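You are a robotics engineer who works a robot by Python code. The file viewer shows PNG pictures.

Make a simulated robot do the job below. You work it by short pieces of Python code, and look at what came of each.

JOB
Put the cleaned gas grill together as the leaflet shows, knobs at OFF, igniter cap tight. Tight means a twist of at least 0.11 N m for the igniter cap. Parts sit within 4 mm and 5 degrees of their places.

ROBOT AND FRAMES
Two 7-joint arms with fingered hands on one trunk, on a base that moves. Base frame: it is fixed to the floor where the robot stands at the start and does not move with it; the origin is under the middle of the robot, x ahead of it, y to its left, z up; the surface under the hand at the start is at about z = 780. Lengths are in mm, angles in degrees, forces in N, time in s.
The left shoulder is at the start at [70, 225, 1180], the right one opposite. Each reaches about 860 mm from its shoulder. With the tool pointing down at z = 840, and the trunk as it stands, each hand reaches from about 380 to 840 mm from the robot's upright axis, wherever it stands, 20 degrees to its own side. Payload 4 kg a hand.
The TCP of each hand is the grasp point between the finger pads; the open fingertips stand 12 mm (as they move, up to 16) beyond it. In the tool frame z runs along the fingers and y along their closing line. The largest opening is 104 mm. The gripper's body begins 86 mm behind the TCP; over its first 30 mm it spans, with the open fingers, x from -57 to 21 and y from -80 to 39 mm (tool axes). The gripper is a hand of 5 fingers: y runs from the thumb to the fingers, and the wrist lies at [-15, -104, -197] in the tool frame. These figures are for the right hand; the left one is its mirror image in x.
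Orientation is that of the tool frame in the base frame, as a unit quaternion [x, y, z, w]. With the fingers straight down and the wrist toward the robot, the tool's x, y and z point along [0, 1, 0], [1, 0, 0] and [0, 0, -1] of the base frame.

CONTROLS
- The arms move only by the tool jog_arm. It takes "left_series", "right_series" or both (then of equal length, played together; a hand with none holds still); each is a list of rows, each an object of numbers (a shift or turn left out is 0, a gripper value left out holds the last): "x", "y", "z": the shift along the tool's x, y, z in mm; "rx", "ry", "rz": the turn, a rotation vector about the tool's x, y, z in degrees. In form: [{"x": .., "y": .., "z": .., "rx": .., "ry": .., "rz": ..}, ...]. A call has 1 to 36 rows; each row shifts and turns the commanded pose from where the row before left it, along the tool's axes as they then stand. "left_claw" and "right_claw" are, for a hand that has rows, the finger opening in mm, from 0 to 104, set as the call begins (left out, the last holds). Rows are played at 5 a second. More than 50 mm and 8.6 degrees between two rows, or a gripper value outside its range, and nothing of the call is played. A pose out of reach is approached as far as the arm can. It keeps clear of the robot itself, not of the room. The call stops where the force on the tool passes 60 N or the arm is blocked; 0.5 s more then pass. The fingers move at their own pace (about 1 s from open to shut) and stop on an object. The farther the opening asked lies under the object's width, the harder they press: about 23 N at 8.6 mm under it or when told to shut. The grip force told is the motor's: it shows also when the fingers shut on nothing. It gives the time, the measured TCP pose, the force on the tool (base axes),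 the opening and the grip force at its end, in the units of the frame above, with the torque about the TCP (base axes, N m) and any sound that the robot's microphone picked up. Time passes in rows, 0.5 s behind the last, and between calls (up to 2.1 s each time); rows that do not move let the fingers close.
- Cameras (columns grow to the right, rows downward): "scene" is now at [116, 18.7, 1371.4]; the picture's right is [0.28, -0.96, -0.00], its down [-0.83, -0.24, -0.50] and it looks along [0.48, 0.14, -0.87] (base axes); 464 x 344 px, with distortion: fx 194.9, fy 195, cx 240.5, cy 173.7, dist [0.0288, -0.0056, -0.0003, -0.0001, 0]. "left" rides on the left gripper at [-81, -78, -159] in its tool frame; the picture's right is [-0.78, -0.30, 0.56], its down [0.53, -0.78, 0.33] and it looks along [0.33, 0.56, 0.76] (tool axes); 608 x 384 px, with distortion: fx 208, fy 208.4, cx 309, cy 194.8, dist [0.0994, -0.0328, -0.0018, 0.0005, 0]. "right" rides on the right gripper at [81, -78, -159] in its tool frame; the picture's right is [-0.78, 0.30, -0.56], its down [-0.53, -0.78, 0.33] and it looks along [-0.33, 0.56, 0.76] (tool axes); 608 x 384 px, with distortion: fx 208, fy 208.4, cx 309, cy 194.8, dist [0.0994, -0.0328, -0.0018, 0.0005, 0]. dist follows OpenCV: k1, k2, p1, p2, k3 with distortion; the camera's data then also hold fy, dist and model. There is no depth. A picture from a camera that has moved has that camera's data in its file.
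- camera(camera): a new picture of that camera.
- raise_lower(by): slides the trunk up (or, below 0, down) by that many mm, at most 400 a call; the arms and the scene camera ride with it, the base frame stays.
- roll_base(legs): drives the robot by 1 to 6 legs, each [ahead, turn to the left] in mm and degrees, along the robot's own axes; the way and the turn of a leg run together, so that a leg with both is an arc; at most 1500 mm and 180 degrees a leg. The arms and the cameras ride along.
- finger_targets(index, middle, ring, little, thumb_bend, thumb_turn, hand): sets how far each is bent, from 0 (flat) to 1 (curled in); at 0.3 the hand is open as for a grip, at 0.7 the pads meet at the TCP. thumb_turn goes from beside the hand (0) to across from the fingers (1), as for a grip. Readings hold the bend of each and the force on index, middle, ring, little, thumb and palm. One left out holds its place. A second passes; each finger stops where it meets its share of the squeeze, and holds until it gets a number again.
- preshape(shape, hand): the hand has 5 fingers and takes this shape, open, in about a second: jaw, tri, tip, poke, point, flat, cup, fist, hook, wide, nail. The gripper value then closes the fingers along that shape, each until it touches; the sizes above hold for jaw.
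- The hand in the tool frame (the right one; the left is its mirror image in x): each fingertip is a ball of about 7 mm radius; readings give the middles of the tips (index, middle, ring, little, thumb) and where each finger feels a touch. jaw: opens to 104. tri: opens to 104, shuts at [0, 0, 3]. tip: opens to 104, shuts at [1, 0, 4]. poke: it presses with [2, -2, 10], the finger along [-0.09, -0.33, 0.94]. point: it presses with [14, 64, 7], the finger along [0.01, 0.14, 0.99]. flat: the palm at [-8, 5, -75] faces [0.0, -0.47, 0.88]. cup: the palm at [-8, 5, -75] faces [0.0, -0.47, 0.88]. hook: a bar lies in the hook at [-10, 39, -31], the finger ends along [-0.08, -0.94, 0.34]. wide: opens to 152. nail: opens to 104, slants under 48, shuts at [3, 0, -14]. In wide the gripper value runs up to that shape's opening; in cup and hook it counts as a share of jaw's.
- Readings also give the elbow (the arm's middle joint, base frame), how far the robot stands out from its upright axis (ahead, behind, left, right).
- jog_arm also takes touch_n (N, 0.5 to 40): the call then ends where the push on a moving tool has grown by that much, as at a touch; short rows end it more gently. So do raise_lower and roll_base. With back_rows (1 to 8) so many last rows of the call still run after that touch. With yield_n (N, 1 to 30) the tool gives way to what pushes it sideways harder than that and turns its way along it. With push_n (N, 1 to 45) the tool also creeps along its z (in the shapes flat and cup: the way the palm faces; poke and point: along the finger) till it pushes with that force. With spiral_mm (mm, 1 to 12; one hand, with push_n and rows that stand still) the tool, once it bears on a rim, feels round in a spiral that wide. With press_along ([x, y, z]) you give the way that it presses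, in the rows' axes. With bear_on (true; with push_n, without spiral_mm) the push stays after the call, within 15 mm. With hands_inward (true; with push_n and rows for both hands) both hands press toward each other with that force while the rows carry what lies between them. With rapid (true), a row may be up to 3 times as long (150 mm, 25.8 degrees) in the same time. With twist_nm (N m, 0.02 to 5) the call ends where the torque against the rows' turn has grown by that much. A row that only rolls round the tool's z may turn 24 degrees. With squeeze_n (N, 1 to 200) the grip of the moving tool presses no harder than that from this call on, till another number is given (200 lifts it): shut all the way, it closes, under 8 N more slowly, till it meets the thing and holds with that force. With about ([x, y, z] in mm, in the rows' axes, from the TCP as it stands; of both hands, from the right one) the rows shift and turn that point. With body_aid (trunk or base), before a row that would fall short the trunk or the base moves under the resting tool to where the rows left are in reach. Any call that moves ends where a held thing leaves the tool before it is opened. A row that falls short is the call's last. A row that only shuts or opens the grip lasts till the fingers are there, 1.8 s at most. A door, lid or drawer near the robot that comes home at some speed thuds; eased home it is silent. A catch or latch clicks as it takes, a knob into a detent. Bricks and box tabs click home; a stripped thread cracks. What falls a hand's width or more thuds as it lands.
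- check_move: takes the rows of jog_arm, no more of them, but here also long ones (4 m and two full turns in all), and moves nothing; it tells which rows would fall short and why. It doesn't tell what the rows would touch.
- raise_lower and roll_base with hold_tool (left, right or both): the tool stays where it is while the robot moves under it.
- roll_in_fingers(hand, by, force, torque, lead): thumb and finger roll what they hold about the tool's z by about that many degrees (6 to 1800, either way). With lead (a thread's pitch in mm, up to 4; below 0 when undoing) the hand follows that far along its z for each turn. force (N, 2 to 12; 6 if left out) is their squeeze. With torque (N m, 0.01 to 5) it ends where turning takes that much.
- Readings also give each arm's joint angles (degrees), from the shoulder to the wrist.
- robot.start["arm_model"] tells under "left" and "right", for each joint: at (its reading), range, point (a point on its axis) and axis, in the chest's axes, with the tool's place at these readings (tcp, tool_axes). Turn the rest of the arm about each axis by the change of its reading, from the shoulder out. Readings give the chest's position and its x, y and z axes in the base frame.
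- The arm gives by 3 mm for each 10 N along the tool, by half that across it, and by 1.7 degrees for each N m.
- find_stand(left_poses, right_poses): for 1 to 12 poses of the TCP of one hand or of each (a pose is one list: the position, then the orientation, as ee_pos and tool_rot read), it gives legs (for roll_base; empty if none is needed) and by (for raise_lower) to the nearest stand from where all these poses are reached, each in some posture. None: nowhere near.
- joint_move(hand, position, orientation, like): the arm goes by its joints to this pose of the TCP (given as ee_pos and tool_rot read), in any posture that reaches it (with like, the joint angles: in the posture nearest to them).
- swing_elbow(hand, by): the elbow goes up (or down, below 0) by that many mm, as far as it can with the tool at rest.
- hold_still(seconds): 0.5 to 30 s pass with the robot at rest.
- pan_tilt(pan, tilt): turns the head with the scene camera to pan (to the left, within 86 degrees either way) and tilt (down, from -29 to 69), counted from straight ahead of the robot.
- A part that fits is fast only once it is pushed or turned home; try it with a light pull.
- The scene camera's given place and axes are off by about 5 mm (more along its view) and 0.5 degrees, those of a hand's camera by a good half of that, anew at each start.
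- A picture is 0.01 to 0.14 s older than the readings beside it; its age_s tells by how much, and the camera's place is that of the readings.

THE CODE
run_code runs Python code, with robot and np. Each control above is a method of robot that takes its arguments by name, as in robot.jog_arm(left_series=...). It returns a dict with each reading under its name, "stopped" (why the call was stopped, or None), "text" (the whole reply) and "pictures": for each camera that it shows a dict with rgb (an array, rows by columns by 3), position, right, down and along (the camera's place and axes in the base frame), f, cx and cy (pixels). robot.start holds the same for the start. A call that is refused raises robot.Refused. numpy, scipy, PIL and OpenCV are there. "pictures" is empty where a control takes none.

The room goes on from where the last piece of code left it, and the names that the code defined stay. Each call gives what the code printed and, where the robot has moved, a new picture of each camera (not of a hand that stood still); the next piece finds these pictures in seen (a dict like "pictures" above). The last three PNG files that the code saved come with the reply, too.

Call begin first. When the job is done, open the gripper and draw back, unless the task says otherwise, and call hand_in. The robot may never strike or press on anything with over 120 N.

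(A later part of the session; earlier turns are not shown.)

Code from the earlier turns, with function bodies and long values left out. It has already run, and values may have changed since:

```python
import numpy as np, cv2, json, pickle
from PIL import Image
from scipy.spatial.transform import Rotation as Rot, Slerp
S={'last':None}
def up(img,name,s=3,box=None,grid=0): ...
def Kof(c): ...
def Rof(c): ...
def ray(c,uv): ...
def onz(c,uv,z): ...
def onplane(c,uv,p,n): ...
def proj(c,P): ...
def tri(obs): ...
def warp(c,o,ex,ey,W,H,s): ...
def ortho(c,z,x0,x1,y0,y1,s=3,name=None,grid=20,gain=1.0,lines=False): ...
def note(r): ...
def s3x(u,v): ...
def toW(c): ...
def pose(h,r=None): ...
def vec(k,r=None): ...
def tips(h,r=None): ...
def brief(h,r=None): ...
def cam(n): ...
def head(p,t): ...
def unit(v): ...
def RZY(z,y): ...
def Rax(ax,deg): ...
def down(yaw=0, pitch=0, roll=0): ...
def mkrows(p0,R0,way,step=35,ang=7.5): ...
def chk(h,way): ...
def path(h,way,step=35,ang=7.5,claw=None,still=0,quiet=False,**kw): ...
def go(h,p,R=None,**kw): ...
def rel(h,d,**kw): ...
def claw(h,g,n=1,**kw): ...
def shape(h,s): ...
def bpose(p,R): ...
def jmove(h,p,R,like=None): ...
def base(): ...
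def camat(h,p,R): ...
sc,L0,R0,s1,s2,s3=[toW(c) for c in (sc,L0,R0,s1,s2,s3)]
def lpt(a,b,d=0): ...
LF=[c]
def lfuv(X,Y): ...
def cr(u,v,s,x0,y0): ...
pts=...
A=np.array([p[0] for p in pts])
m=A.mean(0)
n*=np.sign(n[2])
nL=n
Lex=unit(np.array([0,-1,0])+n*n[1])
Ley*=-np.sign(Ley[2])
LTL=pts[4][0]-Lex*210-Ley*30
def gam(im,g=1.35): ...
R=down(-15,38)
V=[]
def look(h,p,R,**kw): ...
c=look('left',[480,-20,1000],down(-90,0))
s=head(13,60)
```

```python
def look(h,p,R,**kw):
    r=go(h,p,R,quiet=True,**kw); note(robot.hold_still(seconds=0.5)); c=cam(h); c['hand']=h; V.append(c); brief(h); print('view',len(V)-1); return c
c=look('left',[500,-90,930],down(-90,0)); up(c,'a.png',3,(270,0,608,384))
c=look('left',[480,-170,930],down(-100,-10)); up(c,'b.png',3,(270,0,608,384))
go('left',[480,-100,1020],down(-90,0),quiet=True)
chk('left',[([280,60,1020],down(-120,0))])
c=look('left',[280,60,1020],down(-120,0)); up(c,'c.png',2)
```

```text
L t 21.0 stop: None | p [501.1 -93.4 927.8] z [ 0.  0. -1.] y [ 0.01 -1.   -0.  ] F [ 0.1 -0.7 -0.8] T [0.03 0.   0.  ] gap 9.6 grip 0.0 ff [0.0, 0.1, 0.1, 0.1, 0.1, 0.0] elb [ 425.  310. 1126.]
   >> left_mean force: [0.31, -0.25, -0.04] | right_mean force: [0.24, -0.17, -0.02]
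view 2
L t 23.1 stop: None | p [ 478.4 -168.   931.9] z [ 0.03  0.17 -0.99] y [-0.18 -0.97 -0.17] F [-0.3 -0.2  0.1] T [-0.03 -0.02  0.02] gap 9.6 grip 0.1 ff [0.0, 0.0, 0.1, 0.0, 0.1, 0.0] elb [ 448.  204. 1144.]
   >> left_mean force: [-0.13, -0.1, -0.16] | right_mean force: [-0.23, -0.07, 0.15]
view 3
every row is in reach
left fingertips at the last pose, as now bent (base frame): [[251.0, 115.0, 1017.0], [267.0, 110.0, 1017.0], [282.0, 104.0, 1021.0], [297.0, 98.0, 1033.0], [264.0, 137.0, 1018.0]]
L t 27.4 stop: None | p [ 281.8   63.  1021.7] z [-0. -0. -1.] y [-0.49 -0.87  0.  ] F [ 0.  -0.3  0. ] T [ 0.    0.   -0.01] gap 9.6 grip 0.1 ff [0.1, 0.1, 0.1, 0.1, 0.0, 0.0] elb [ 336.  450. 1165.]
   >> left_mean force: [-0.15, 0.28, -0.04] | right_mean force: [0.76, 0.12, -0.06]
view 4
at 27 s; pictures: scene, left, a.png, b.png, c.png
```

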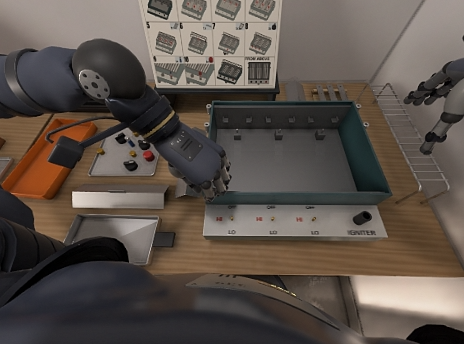

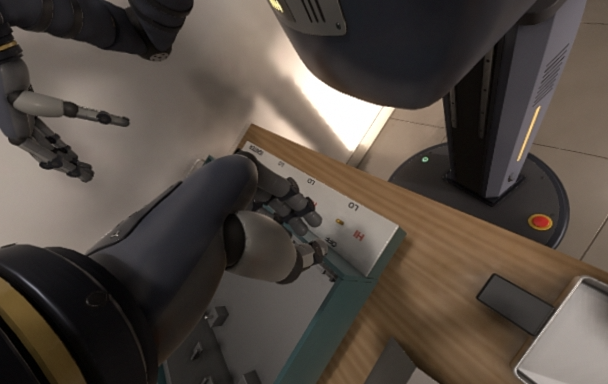

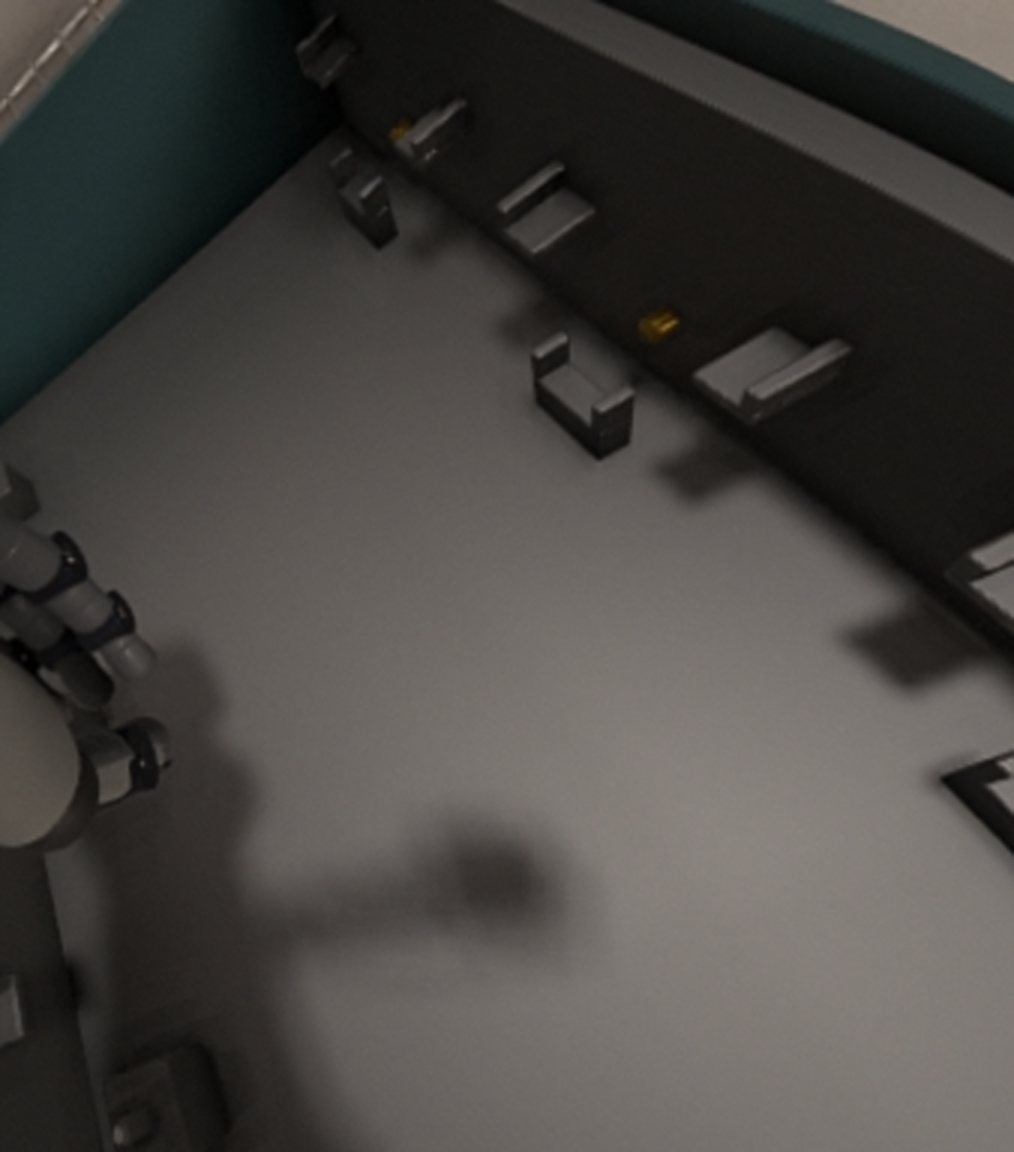

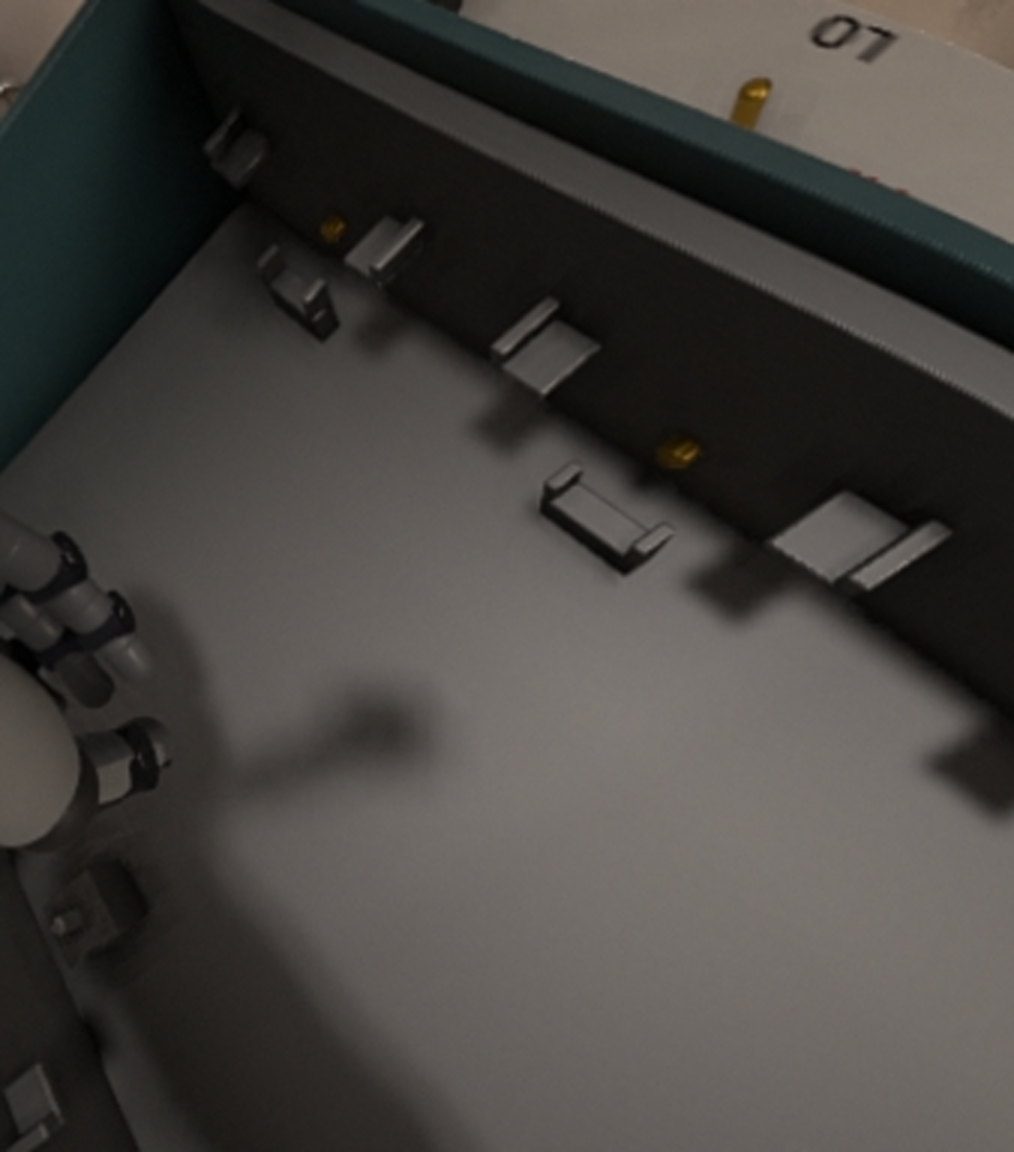

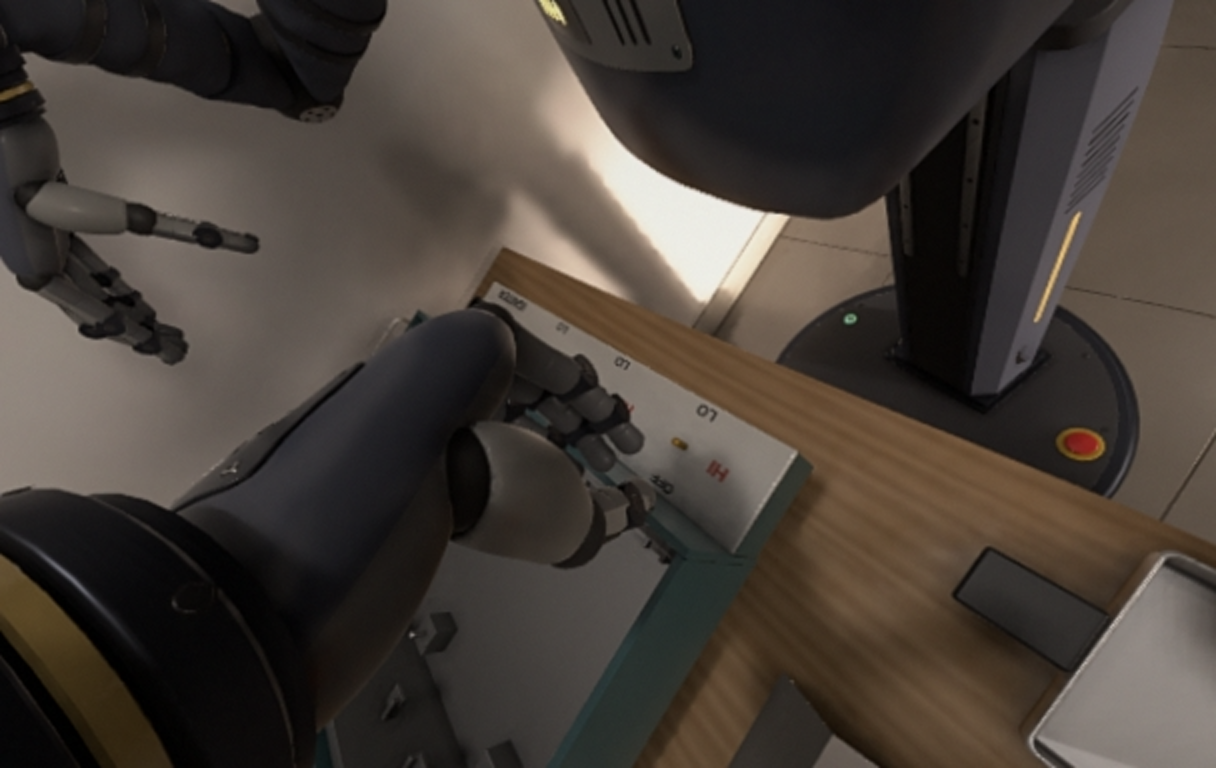

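```python
lib4=r'''
def fine(h,p,R=None,n=2,tol=0.5,quiet=False,**kw):
    p=np.array(p,float)
    if R is None: R=pose(h)[1]
    r=path(h,[(p,R)],still=1,quiet=True,**kw)
    for i in range(n):
        if r['stopped']: break
        q,Q=pose(h)
        if np.linalg.norm(q-p)<tol and np.degrees(Rot.from_matrix(Q.T@R).magnitude())<0.3: break
        r=path(h,[(p,R)],still=1,quiet=True)
    if not quiet: brief(h)
    return r
def look(h,p=None,R=None,quiet=False,**kw):
    if p is not None: go(h,p,R,quiet=True,**kw)
    note(robot.hold_still(seconds=0.5)); c=cam(h); c['hand']=h; V.append(c)
    if not quiet: q,Q=pose(h); print('view',len(V)-1,h,q.round(1),'elbow',vec(h+'_elbow').round(0))
    return c
def gam(im,g=1.35): return np.clip(im.astype(float)*g,0,255).astype(np.uint8)
def gm(im,g=0.6):
    if isinstance(im,dict): im=im['rgb']
    return (255*(im/255.)**g).astype(np.uint8)
'''
open('lib4.py','w').write(lib4); exec(lib4)
go('left',[450,100,1080],down(-60,10),quiet=True)
for p,R in [([600,150,1070],down(-45,25)),([620,250,1070],down(-20,15)),([640,280,1100],down(5,30,15)),([650,200,1130],down(-25,50,-20)),([640,100,1100],down(-20,30,25)),([560,260,1100],down(-60,30,0))]:
    look('left',p,R)
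look('left',[450,330,1060],down(-20,10))
Image.fromarray(np.vstack([np.hstack([V[i]['rgb'],V[i+1]['rgb']]) for i in (5,7,9)])).save('a.png')
```

```text
view 5 left [ 600.7  149.6 1072.4] elbow [ 265.  500. 1171.]
view 6 left [ 619.1  251.1 1066.1] elbow [ 242.  509. 1174.]
view 7 left [ 638.3  280.2 1100.1] elbow [ 292.  485. 1172.]
view 8 left [ 652.6  200.5 1131.2] elbow [ 245.  467. 1027.]
view 9 left [ 639.3   99.8 1101.6] elbow [ 376.  341. 1026.]
view 10 left [ 560.4  260.1 1099.6] elbow [ 219.  499. 1069.]
view 11 left [ 446.9  330.3 1058. ] elbow [ 122.  492. 1025.]
at 47 s; pictures: scene, left, a.png
```

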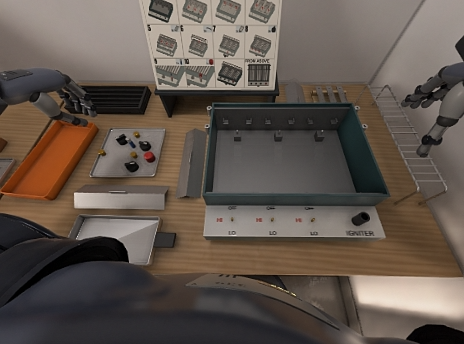

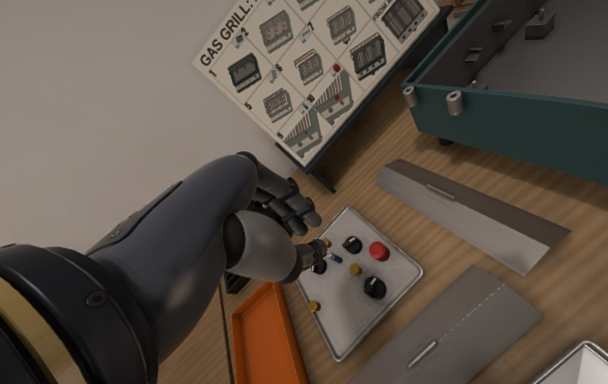

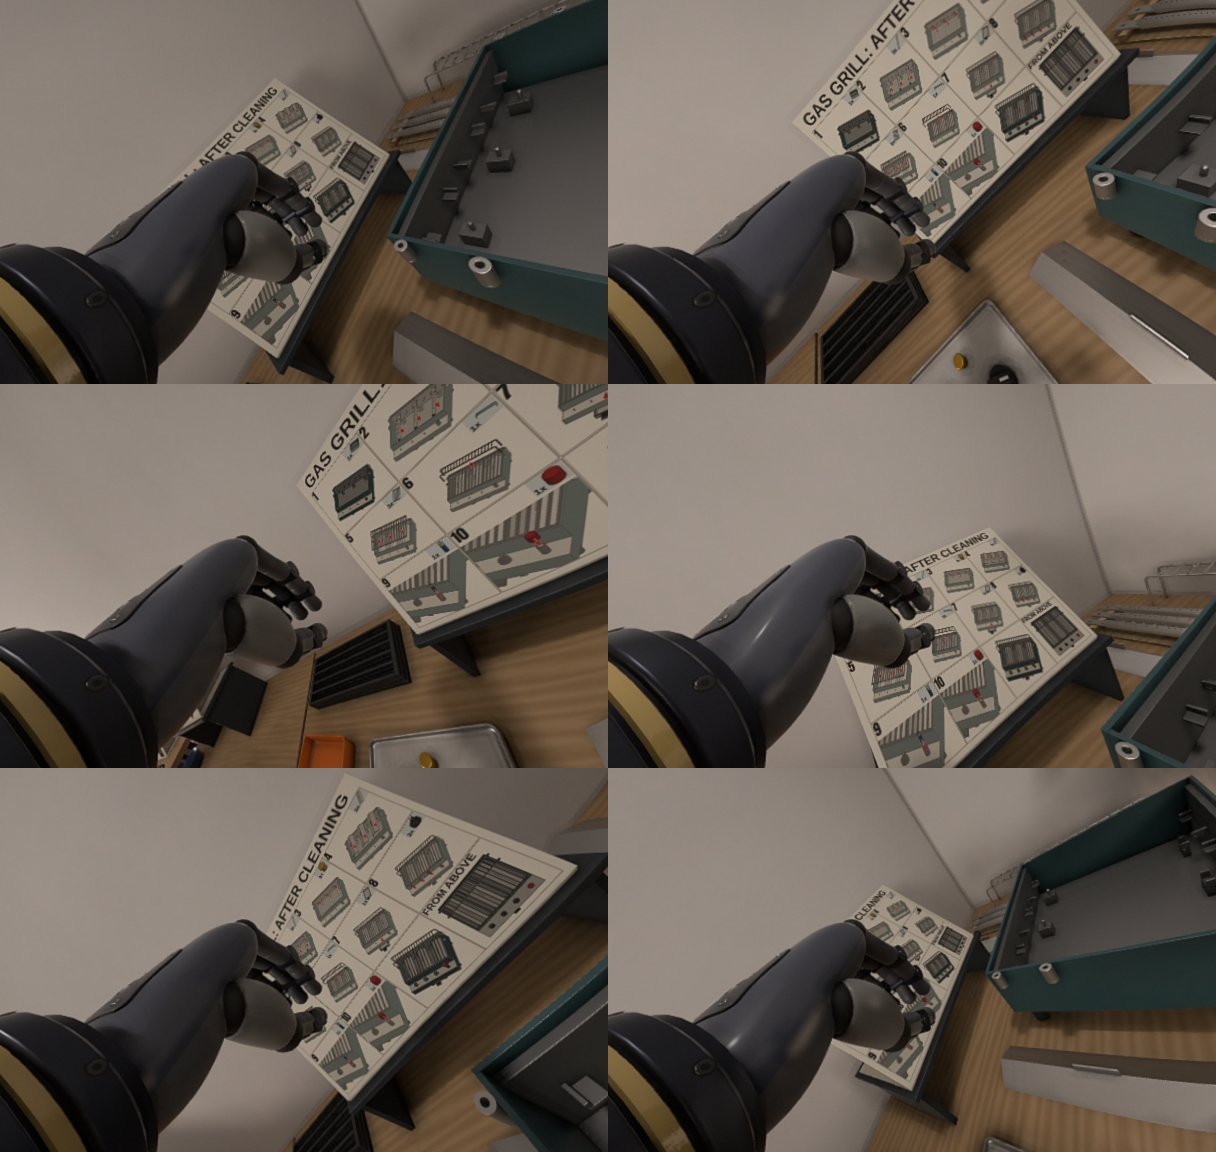

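```python
look('right',[450,-220,1100],down(0,10),claw=10)
look('right',[550,-120,1080],down(20,20))
print(S['last']['right_joint angles'])
```

```text
view 12 right [ 452.  -222.3 1102.6] elbow [ 217. -497. 1136.]
view 13 right [ 549.5 -118.2 1077.5] elbow [ 266. -442. 1105.]
[73.7, 29.3, -62.3, 113.5, -136.2, 71.7, -135.2]
at 51 s; pictures: scene, right
```

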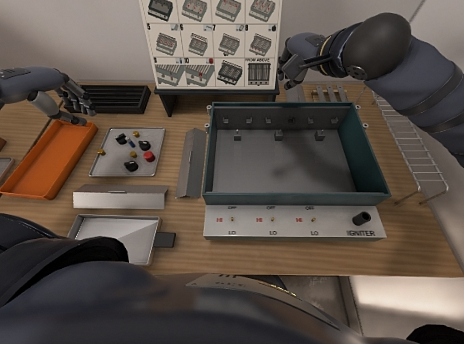

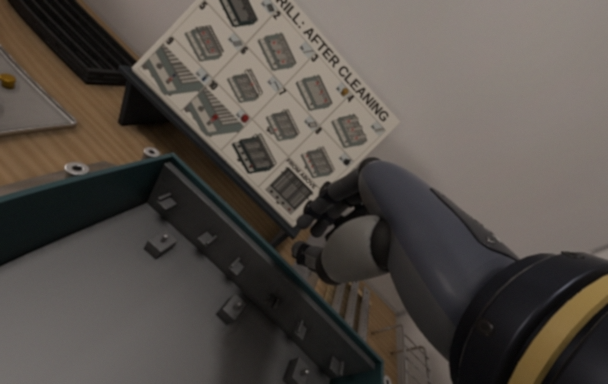

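```python
for p,R in [([640,-100,1080],down(10,35)),([620,-60,1080],down(45,25)),([620,-120,1100],down(0,30,-20)),([640,-60,1130],down(25,50,20)),([560,-120,1060],down(60,20,0))]:
    look('right',p,R)
S0=[head(13,35),head(35,45),head(-10,45),head(13,60)]
Image.fromarray(np.vstack([np.hstack([V[i]['rgb'],V[i+1]['rgb']]) for i in (13,15,17)])).save('a.png')
```

```text
view 14 right [ 638.9  -99.5 1079.5] elbow [ 290. -395. 1078.]
view 15 right [ 618.7  -59.3 1080.1] elbow [ 292. -415. 1151.]
view 16 right [ 620.  -119.8 1102.4] elbow [ 324. -353. 1202.]
view 17 right [ 639.4  -61.4 1128.3] elbow [ 275. -445. 1137.]
view 18 right [ 560.7 -117.4 1059.9] elbow [ 250. -378. 1369.]
at 67 s; pictures: scene, right, a.png
```

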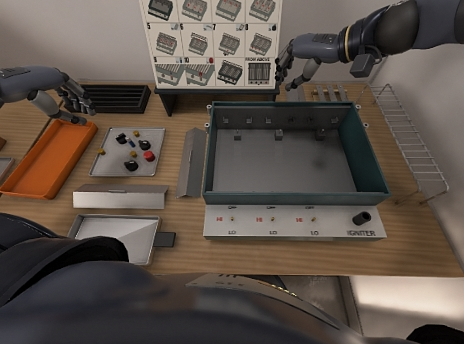

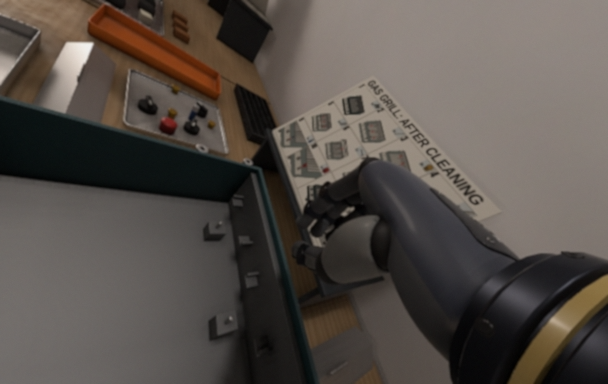

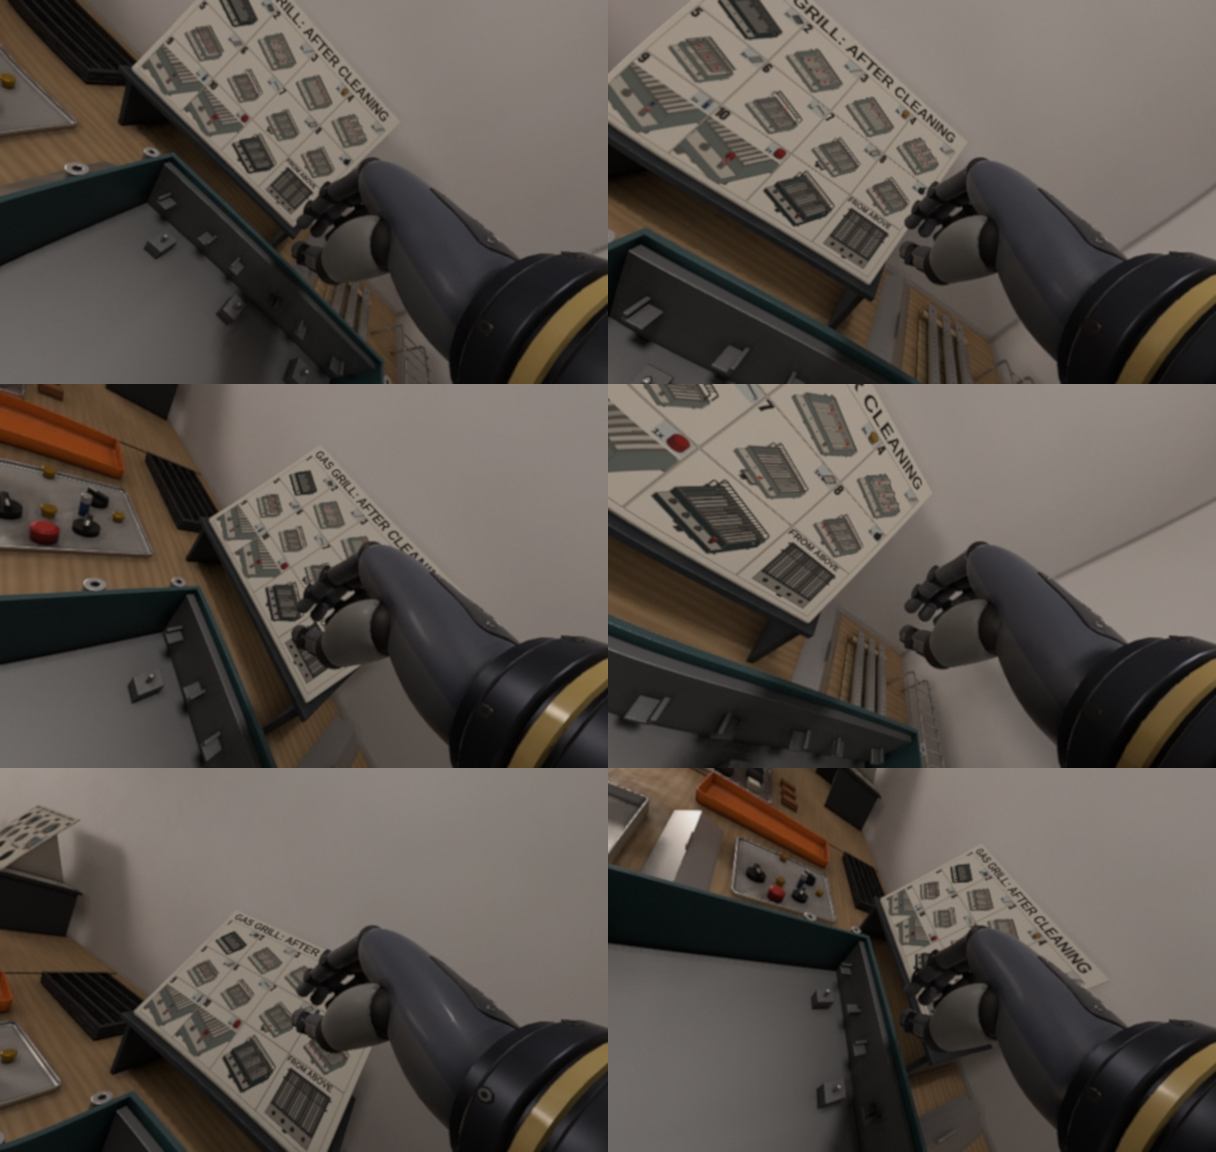

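```python
from scipy.optimize import least_squares
for c in LF: c['hand']='left'
for c in S0+[s1,s2,s3,sc]: c['hand']='scene'
L0['hand']='left';R0['hand']='right'
CV=[LF[0],LF[1],LF[2],LF[3],LF[4],V[0],L0]+V[5:19]+S0[:3]+[s3]
def corr(c,x):
    d=dict(c); M=Rof(c); d['position']=c['position']+M@x[:3]; M2=M@Rot.from_rotvec(np.radians(x[3:6])).as_matrix(); d['right'],d['down'],d['along']=M2.T; return d
X={h:np.zeros(6) for h in ('left','right','scene')}
def gray(im): return cv2.cvtColor(im,cv2.COLOR_RGB2GRAY).astype(np.float32)
def matches(srch):
    ws=[gray(warp(corr(c,X[c['hand']]),LTL-Lex*30-Ley*30,Lex,Ley,480,360,1.5)) for c in CV]
    obs=[];pts=[]
    for ref,ar in ((1,range(25,200,26)),(0,range(225,400,26))):
      for a in ar:
        for b in range(20,285,26):
            U,W_=int((a+30)*1.5),int((b+30)*1.5); h=21
            T=cv2.GaussianBlur(ws[ref],(0,0),1.2)[W_-h:W_+h+1,U-h:U+h+1]
            if T.std()<14 or T.min()<3: continue
            o=[]
            for i,w in enumerate(ws):
                I=w[W_-h-srch:W_+h+1+srch,U-h-srch:U+h+1+srch]
                if I.shape!=(2*h+1+2*srch,)*2: continue
                m=cv2.matchTemplate(I,T,cv2.TM_CCOEFF_NORMED); _,mx,_,(x,y)=cv2.minMaxLoc(m)
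                if mx<0.9 or min(x,y)==0 or max(x,y)==2*srch: continue
                cxx=m[y,x-1]+m[y,x+1]-2*mx; cyy=m[y-1,x]+m[y+1,x]-2*mx; cxy=(m[y+1,x+1]+m[y-1,x-1]-m[y+1,x-1]-m[y-1,x+1])/4
                Hh=np.array([[cxx,cxy],[cxy,cyy]])
                if np.linalg.eigvalsh(-Hh).min()<0.006: continue
                dd=-np.linalg.solve(Hh,[(m[y,x+1]-m[y,x-1])/2,(m[y+1,x]-m[y-1,x])/2])
                P=LTL+Lex*((U+x-srch+dd[0])/1.5-30)+Ley*((W_+y-srch+dd[1])/1.5-30)
                o.append((i,proj(corr(CV[i],X[CV[i]['hand']]),P)))
            if len(o)>=5:
                obs+=[(len(pts),i,uv) for i,uv in o]; pts.append((U/1.5-30,W_/1.5-30))
    return np.array(pts),obs
def solve(pts,obs):
    global LTL,Lex,Ley,nL
    n=len(pts); pi=np.array([o[0] for o in obs]); vi=np.array([o[1] for o in obs]); uv=np.array([o[2] for o in obs])
    def f(x):
        ab=x[21:].reshape(-1,2); P=LTL+ab[:,:1]*Lex+ab[:,1:]*Ley+nL*(x[18]+x[19]*(ab[:,:1]-200)/200+x[20]*(ab[:,1:]-150)/150)
        r=np.zeros_like(uv)
        for i,c in enumerate(CV):
            k=['left','right','scene'].index(c['hand']); m=vi==i
            if m.any(): r[m]=proj(corr(c,x[6*k:6*k+6]),P[pi[m]])-uv[m]
        return np.r_[r.ravel(),x[:18]/np.array([4,4,4,.4,.4,.4]*3)*0.5]
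    x0=np.r_[X['left'],X['right'],X['scene'],0,0,0,pts.ravel()]
    s=least_squares(f,x0,loss='soft_l1',f_scale=0.4,max_nfev=30); x=s.x
    for k,h in enumerate(['left','right','scene']): X[h]=x[6*k:6*k+6].copy()
    r=f(x)[:-18].reshape(-1,2)
    print(X,x[18:21]); print([(i,int((vi==i).sum()),np.median(r[vi==i],0).round(2).tolist()) for i in range(len(CV)) if (vi==i).any()],np.median(np.linalg.norm(r,axis=1)))
    LTL=LTL+nL*(x[18]-x[19]-x[20]); Lex=unit(Lex+nL*x[19]/200); Ley=unit(Ley+nL*x[20]/150); nL=np.cross(Lex,Ley); nL*=np.sign(nL[2])
for srch in (18,8):
    pts,obs=matches(srch); print(len(pts),len(obs)); solve(pts,obs)
print(LTL,Lex*100,Ley*100)
```

```text
123 1758
{'left': array([ 2.6 ,  1.26,  6.68, -0.12, -0.23, -0.3 ]), 'right': array([-1.17, -3.27,  0.52, -0.42,  0.43,  0.13]), 'scene': array([ 2.56, -4.79,  0.75, -0.37, -0.11, -0.16])} [-9.13  1.99  2.93]
[(0, 91, [0.11, -0.51]), (1, 87, [-0.94, 0.49]), (2, 79, [0.6, 0.52]), (3, 60, [0.12, 1.29]), (4, 67, [0.31, -0.41]), (5, 42, [-0.42, -0.09]), (6, 69, [0.73, 0.07]), (7, 51, [-0.91, 0.17]), (8, 95, [-0.03, 0.01]), (9, 63, [-1.26, -0.3]), (10, 82, [0.05, -0.44]), (11, 90, [-0.05, -0.42]), (12, 34, [0.27, 0.19]), (13, 81, [0.37, 0.06]), (14, 35, [-0.08, 1.0]), (15, 94, [0.08, 0.07]), (16, 106, [0.1, 0.36]), (17, 55, [0.58, 0.07]), (18, 52, [-0.4, -0.74]), (19, 68, [0.13, -0.47]), (20, 35, [-0.23, -0.11]), (21, 84, [-0.0, -0.01]), (22, 95, [-0.0, -0.01]), (23, 101, [-0.01, 0.02]), (24, 42, [-0.04, 0.03])] 0.469221401281092
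123 1760
{'left': array([ 2.71,  1.32,  6.69, -0.11, -0.24, -0.3 ]), 'right': array([-1.22, -3.15,  0.48, -0.41,  0.44,  0.13]), 'scene': array([ 2.58, -4.68,  0.8 , -0.37, -0.12, -0.15])} [-0.    0.03 -0.01]
[(0, 89, [0.11, -0.53]), (1, 90, [-0.98, 0.47]), (2, 80, [0.62, 0.52]), (3, 61, [0.09, 1.25]), (4, 67, [0.28, -0.38]), (5, 43, [-0.39, -0.1]), (6, 66, [0.74, 0.07]), (7, 52, [-0.91, 0.17]), (8, 94, [-0.04, 0.02]), (9, 64, [-1.28, -0.31]), (10, 83, [0.05, -0.44]), (11, 90, [-0.05, -0.42]), (12, 32, [0.29, 0.18]), (13, 83, [0.37, 0.07]), (14, 34, [-0.09, 1.02]), (15, 97, [0.07, 0.09]), (16, 107, [0.09, 0.34]), (17, 56, [0.57, 0.09]), (18, 51, [-0.41, -0.75]), (19, 68, [0.14, -0.48]), (20, 33, [-0.24, -0.11]), (21, 80, [-0.01, -0.0]), (22, 97, [-0.0, -0.01]), (23, 102, [0.01, 0.02]), (24, 41, [-0.03, 0.02])] 0.4648058857566525
[ 880.82  289.36 1172.  ] [   0.31 -100.     -0.17] [-50.17  -0.03 -86.5 ]
at 67 s; pictures: none, as the robot has not moved
```

```python
c0=look('right',[620,-110,1080],down(12,32))
from collections import defaultdict
def shift(c0,c1):
    a=gray(c0['rgb']);b=gray(c1['rgb']); uv=proj(corr(c0,X['right']),lpt(270,150)).astype(int)
    m=cv2.matchTemplate(b[uv[1]-50:uv[1]+50,uv[0]-50:uv[0]+50],a[uv[1]-40:uv[1]+40,uv[0]-40:uv[0]+40],cv2.TM_CCOEFF_NORMED); _,mx,_,(x,y)=cv2.minMaxLoc(m)
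    dx=(m[y,x-1]-m[y,x+1])/2/(m[y,x-1]+m[y,x+1]-2*mx); dy=(m[y-1,x]-m[y+1,x])/2/(m[y-1,x]+m[y+1,x]-2*mx)
    return np.array([x+dx-10,y+dy-10]), proj(c1,lpt(270,150))-proj(c0,lpt(270,150))
p0,Q0=pose('right')
for i in range(8):
    ax='xyz'[i%3]; sg=10*(-1)**i
    note(robot.jog_arm(right_series=[{ax:sg},{ax:-sg},{'x':0}])); pa=pose('right')[0]
    c=look('right',quiet=True); V.pop(); p,Q=pose('right')
    print((pa-p0).round(1),(p-p0).round(1),np.degrees(Rot.from_matrix(Q0.T@Q).as_rotvec()),'img,pred',*shift(c0,c),S['last']['robot x, y, heading'],S['last']['chest position'],(pose('left')[0]).round(1))
```

```text
view 19 right [ 620.2 -111.5 1080.5] elbow [ 276. -420. 1270.]
[-0.2 -0.2  0. ] [-0.2 -0.4  0. ] [0. 0. 0.] img,pred [ 0.1  -0.49] [ 0.06 -0.35] [-0.6, 0.2, 0.2] [-0.4, -0.4, 1181.2] [ 449.1  331.  1058.6]
[-0.2  0.  -0.1] [-0.5  0.   0. ] [0. 0. 0.] img,pred [0.03 0.28] [-0.09  0.92] [-0.6, 0.2, 0.2] [-0.3, -0.4, 1181.2] [ 449.2  331.  1058.5]
[-1.2 -0.   0.9] [-1.4 -0.7  1.2] [0. 0. 0.] img,pred [-0.2   0.57] [-0.37  0.6 ] [-0.6, 0.2, 0.2] [-0.3, 0.0, 1181.6] [ 446.1  331.6 1059. ]
[-1.1  0.7 -0.5] [-1.   0.4 -0.6] [0. 0. 0.] img,pred [0.54 0.94] [-0.18  0.99] [-0.6, 0.2, 0.2] [0.3, 0.3, 1181.7] [ 446.3  331.5 1058.9]
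[-0.6  0.9 -0.5] [-0.7  0.6 -0.4] [0. 0. 0.] img,pred [0.23 0.73] [-0.26  1.1 ] [-0.6, 0.2, 0.2] [0.2, 0.6, 1180.5] [ 448.7  330.7 1059.1]
[-1.7  0.9  0.2] [-1.7  1.   0.2] [0. 0. 0.] img,pred [0.87 0.9 ] [-0.06  1.13] [-0.6, 0.2, 0.2] [0.1, 0.5, 1180.5] [ 448.6  330.6 1059.1]
[-1.8  0.4  0.8] [-0.9  0.7  1.3] [0.06 0.09 0.03] img,pred [0.21 1.06] [0.13 1.97] [-0.6, 0.2, 0.2] [1.0, -0.1, 1179.4] [ 446.   331.2 1059.8]
[-0.5 -1.1  3. ] [-0.5 -0.7  2.7] [ 0.07  0.14 -0.13] img,pred [-0.67  0.85] [-0.94  0.47] [-0.6, 0.2, 0.2] [0.4, -0.3, 1179.4] [ 447.3  330.3 1059.5]
at 81 s; pictures: scene, right
```

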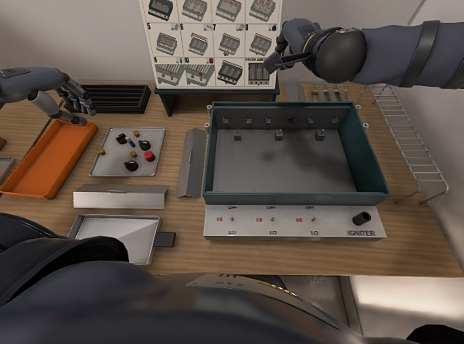

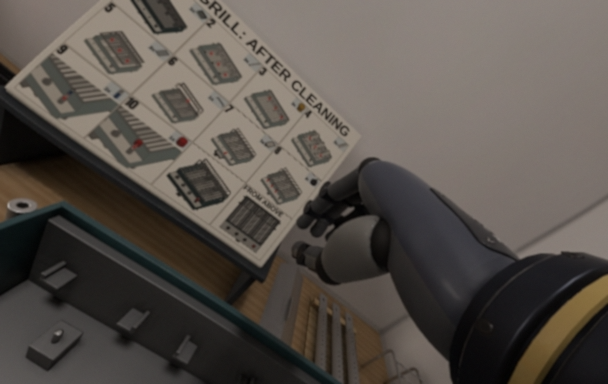

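```python
lib5=r'''
def corr(c,x):
    d=dict(c); M=Rof(c); d['position']=c['position']+M@x[:3]; M2=M@Rot.from_rotvec(np.radians(x[3:6])).as_matrix(); d['right'],d['down'],d['along']=M2.T; return d
def cal(c,h):
    if c.get('cal'): return c
    d=corr(toW(c),X[h]); d['cal']=True; d['hand']=h; return d
def cam(n):
    r=robot.camera(camera=n); c=cal(r['pictures'][n],n)
    if n!='scene': c['tool']=pose(n); c['tips']=tips(n)
    return c
MON={}
def crops(items,name='a.png',r=22,s=6,cols=5,g=0.7,draw=None):
    # items: list of (cam,P). tile side = 2r*s
    T=2*r*s; n=len(items); cols=min(cols,n); im=np.zeros((T*((n-1)//cols+1),T*cols,3),np.uint8); meta=[]
    for k,(c,P) in enumerate(items):
        uv=proj(c,P) if len(P)==3 else np.array(P,float)
        M=np.array([[1/s,0,uv[0]-r],[0,1/s,uv[1]-r]])
        t=cv2.warpAffine(gm(c['rgb'],g),M,(T,T),flags=cv2.INTER_CUBIC|cv2.WARP_INVERSE_MAP)
        if draw is not None:
            for L in draw:
                q=(proj(c,np.array(L,float).reshape(-1,3))-uv+r)*s
                if len(q)==1: cv2.drawMarker(t,tuple(int(round(a)) for a in q[0]),(0,255,0),cv2.MARKER_CROSS,7,1)
                else:
                    for a,b in zip(q[:-1],q[1:]):
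                        if min(a[0],b[0])>-3e4: cv2.line(t,tuple((a*16).astype(int).tolist()),tuple((b*16).astype(int).tolist()),(0,255,0),1,cv2.LINE_AA,4)
        else:
            for d in ((1,0),(-1,0),(0,1),(0,-1)): cv2.line(t,(T//2+d[0]*3,T//2+d[1]*3),(T//2+d[0]*8,T//2+d[1]*8),(0,255,255),1)
        cv2.putText(t,str(k),(4,16),0,.55,(255,255,0),1); t[0,:]=255; t[:,0]=255
        im[(k//cols)*T:(k//cols+1)*T,(k%cols)*T:(k%cols+1)*T]=t; meta.append((c,uv))
    MON[name]=(meta,T,cols,r,s); Image.fromarray(im).save(name)
def pk(name,x,y):
    meta,T,cols,r,s=MON[name]; k=int(y//T)*cols+int(x//T); c,uv=meta[k]
    return c,(uv[0]-r+(x%T)/s,uv[1]-r+(y%T)/s)
def trip(name,*xy):
    P,e=tri([pk(name,*a) for a in xy]); print(P.round(1),e); return P
def seg(a,b,n=8): return np.linspace(np.array(a,float),np.array(b,float),n)
def poly(*P,n=8): return np.vstack([seg(a,b,n) for a,b in zip(P[:-1],P[1:])])
def rect(u0,u1,v0,v1,z): return poly([u0,v0,z],[u1,v0,z],[u1,v1,z],[u0,v1,z],[u0,v0,z])
def circ(c,r,ax=(0,0,1),n=24):
    ax=unit(ax); e=unit(np.cross(ax,[.3,.5,.81])); f=np.cross(ax,e); t=np.linspace(0,2*np.pi,n+1)[:,None]
    return np.array(c,float)+r*(np.cos(t)*e+np.sin(t)*f)
def over(c,draw,name='a.png',s=3,box=None,g=0.7):
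    H,W=c['rgb'].shape[:2]; box=box or (0,0,W,H)
    M=np.array([[1/s,0,box[0]],[0,1/s,box[1]]]); t=cv2.warpAffine(gm(c['rgb'],g),M,(int((box[2]-box[0])*s),int((box[3]-box[1])*s)),flags=cv2.INTER_CUBIC|cv2.WARP_INVERSE_MAP)
    for L in draw:
        q=(proj(c,np.array(L,float).reshape(-1,3))-box[:2])*s
        if len(q)==1:
            if q[0,0]>-5e3: cv2.drawMarker(t,tuple(int(round(a)) for a in q[0]),(0,255,0),cv2.MARKER_CROSS,7,1)
        else:
            for a,b in zip(q[:-1],q[1:]):
                if min(a[0],b[0])>-5e3: cv2.line(t,tuple((a*16).astype(int).tolist()),tuple((b*16).astype(int).tolist()),(0,255,0),1,cv2.LINE_AA,4)
    MON[name]=([(c,np.array(box[:2],float))],100000,1,0,s); Image.fromarray(t).save(name); return t
def pkk(name,x,y): return pk(name,x,y)
'''
open('lib5.py','w').write(lib5); exec(lib5)
V=[cal(c,c['hand']) for c in V]; S0=[cal(c,'scene') for c in S0]; L0=cal(L0,'left');R0=cal(R0,'right'); s1,s2,s3,sc=[cal(c,'scene') for c in (s1,s2,s3,sc)]
LF=[cal(c,'left') for c in LF]
def h2(u,v): return (u/2-.25,v/2-.25)
st=[tri([(V[0],h2(678,441)),(V[1],h2(625,584)),(V[5],(471,222)),(V[13],(163,240))]),
tri([(V[0],h2(733,285)),(V[5],(497,151)),(V[13],(231,309))]),
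tri([(V[0],h2(786,130)),(V[5],(516,92)),(V[13],(299,373)),(V[1],h2(549,314))])]
print(st)
vs=[V[0],V[1],V[5],V[13],V[18],V[2],V[3],S0[3],R0,L0]
crops([(c,st[k][0]) for k in range(3) for c in (V[0],V[5],V[13],S0[3],R0)],'a.png')
nz=[tri([(V[1],h2(1027,409)),(L0,(473,313))]),tri([(V[1],h2(853,241)),(V[2],cr(658,325,3,270,0)),(V[3],cr(679,453,3,270,0)),(R0,(60,278))]),tri([(V[3],cr(333,229,3,270,0)),(R0,(191,292)),(V[1],h2(758,146))])]
print(nz)
crops([(c,nz[k][0]+[12,0,-5]) for k in range(3) for c in (V[1],V[2],V[3],L0,R0)],'b.png',r=33,s=4)
```

```text
[(array([567.63,  -2.28, 879.95]), [1.4, 2.5, 0.3, 2.7]), (array([ 565.67, -138.58,  877.25]), [1.5, 2.6, 4.5]), (array([ 565.08, -272.32,  884.4 ]), [2.1, 3.7, 4.6, 0.7])]
[(array([324.46,   1.96, 869.62]), [0.1, 0.0]), (array([ 323.4 , -139.41,  870.36]), [0.2, 0.4, 0.2, 0.6]), (array([ 322.76, -281.26,  868.08]), [0.5, 0.2, 0.3])]
at 81 s; pictures: a.png, b.png
```

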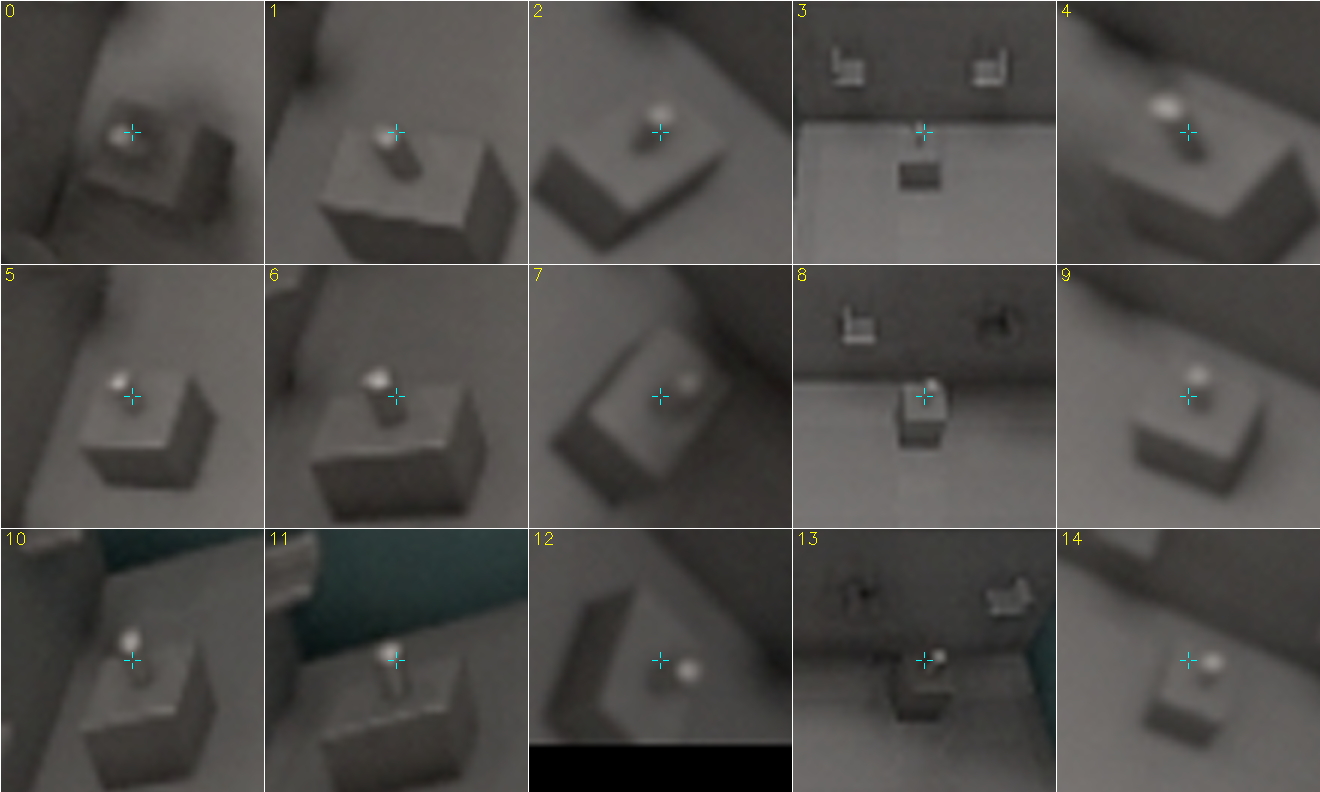

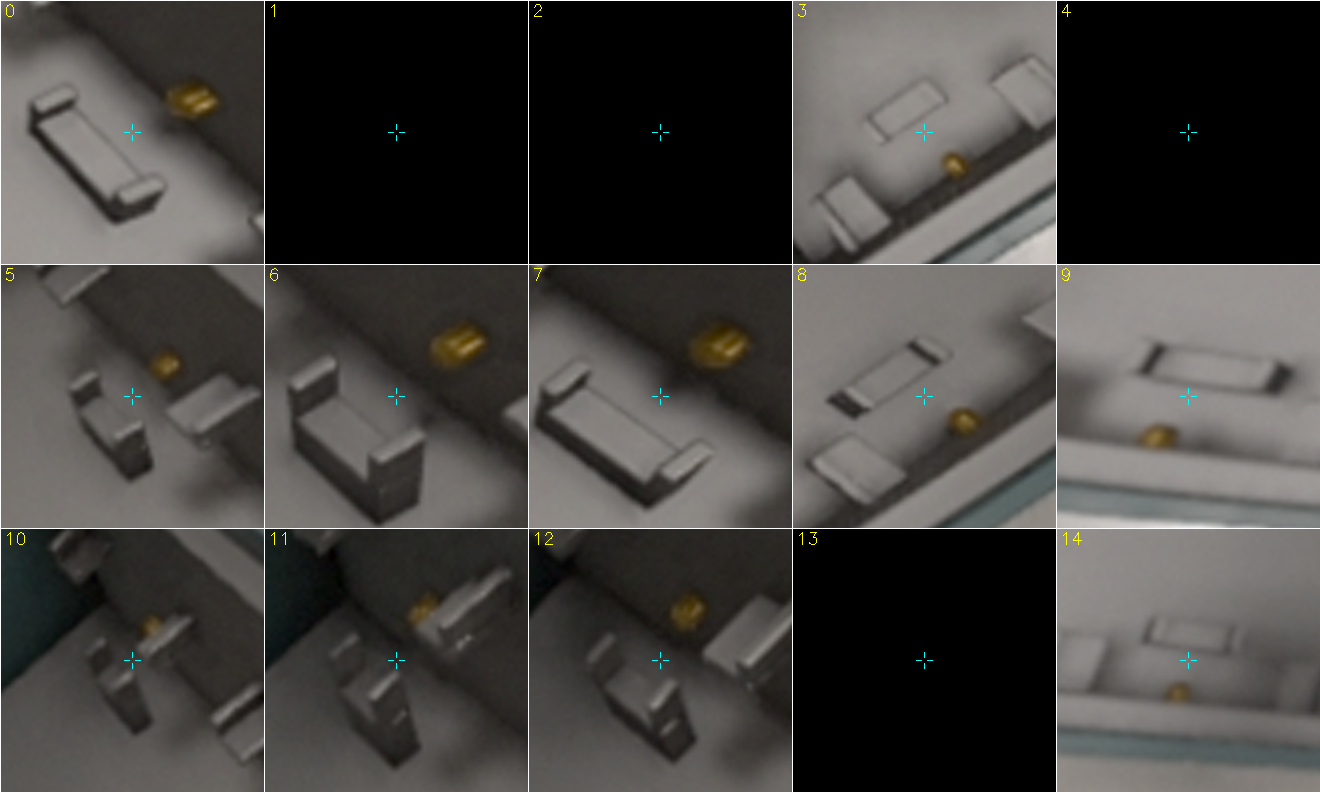

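```python
A='a.png';B='b.png';C='c.png'
print('stud tops')
trip(A,(120,136),(385,136),(661,114),(1165,106)); trip(A,(119,382),(378,380),(688,382),(932,385),(1198,374)); trip(A,(130,641),(389,653),(688,670),(939,656),(1212,662))
print('block corners: front-left top, back-left top, front right top')
trip(A,(463,226),(533+17,144)); trip(A,(168,448),(446,442),(588,412),(1133,426)); trip(A,(83,446),(312,461),(661,328)); trip(A,(192,372),(468,386),(655,479),(1230,459),(943,420))
trip(A,(177,709),(453,719),(636,588),(1154,700)); trip(A,(83,727),(319,742))
print('floor'); trip(A,(192,488),(464,513),(552,441))
print('saddle mid: ear tops')
trip(B,(85,380),(312,370),(564,377),(936,350),(1286,377)); trip(B,(128,430),(397,445),(686,459),(838,410),(1143,357))
print('saddle floor'); trip(B,(334+8,421+4),(600+8,428+4),(888,376),(1213,369)); trip(B,(353,452),(622,456),(118,425))
print('saddle left ears'); trip(B,(55,98),(940,90)); trip(B,(140,190),(873,131))
```

```text
stud tops
[568.4   0.7 883.8] [0.5, 0.8, 0.4, 0.9]
[ 568.9 -140.6  882.7] [0.7, 0.5, 0.5, 0.5, 1.2]
[ 568.5 -280.6  883.1] [0.1, 0.6, 0.5, 0.3, 0.5]
block corners: front-left top, back-left top, front right top
[556.5  11.8 867.2] [0.4, 0.3]
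[ 556.3 -129.2  867.4] [0.4, 0.4, 1.0, 0.5]
[ 583.1 -130.3  864.6] [0.4, 0.1, 0.5]
[ 557.  -151.2  866.9] [0.6, 0.7, 0.2, 0.5, 0.3]
[ 561.  -266.7  869.2] [4.1, 5.3, 15.6, 2.9]
[ 585.9 -276.   861.5] [0.2, 0.2]
floor
[ 558.2 -129.8  841.7] [0.4, 0.6, 1.0]
saddle mid: ear tops
[ 343.4 -156.2  866.1] [0.6, 1.6, 1.6, 1.7, 2.8]
[ 344.4 -124.1  869.8] [0.9, 2.2, 2.5, 5.6, 2.3]
saddle floor
[ 345.2 -140.4  862.4] [1.5, 1.0, 1.3, 1.1]
[ 345.9 -135.4  859.9] [1.3, 2.1, 2.1]
saddle left ears
[343.8 -13.8 864.3] [0.6, 0.3]
[345.3  15.9 871.1] [0.1, 0.1]
at 81 s; pictures: none, as the robot has not moved
```

```python
crops([(c,P) for P in ([330,-95,895],[330,-185,895],[590,-95,895],[590,45,895]) for c in ((V[1],V[2],V[3],L0,R0) if P[0]<400 else (V[0],V[5],V[13],V[14],V[16]))],'a.png',r=33,s=4)
crops([(c,P) for P,cs in (([600,85,950],(V[5],V[6],V[13],V[15],L0)),([540,85,950],(V[5],V[6],V[13],V[15],L0)),([600,-365,950],(V[1],V[5],S0[3],R0,L0)),([540,-365,950],(V[1],V[12],S0[3],R0,L0))) for c in cs],'b.png',r=33,s=4)
```

```text
at 81 s; pictures: a.png, b.png
```

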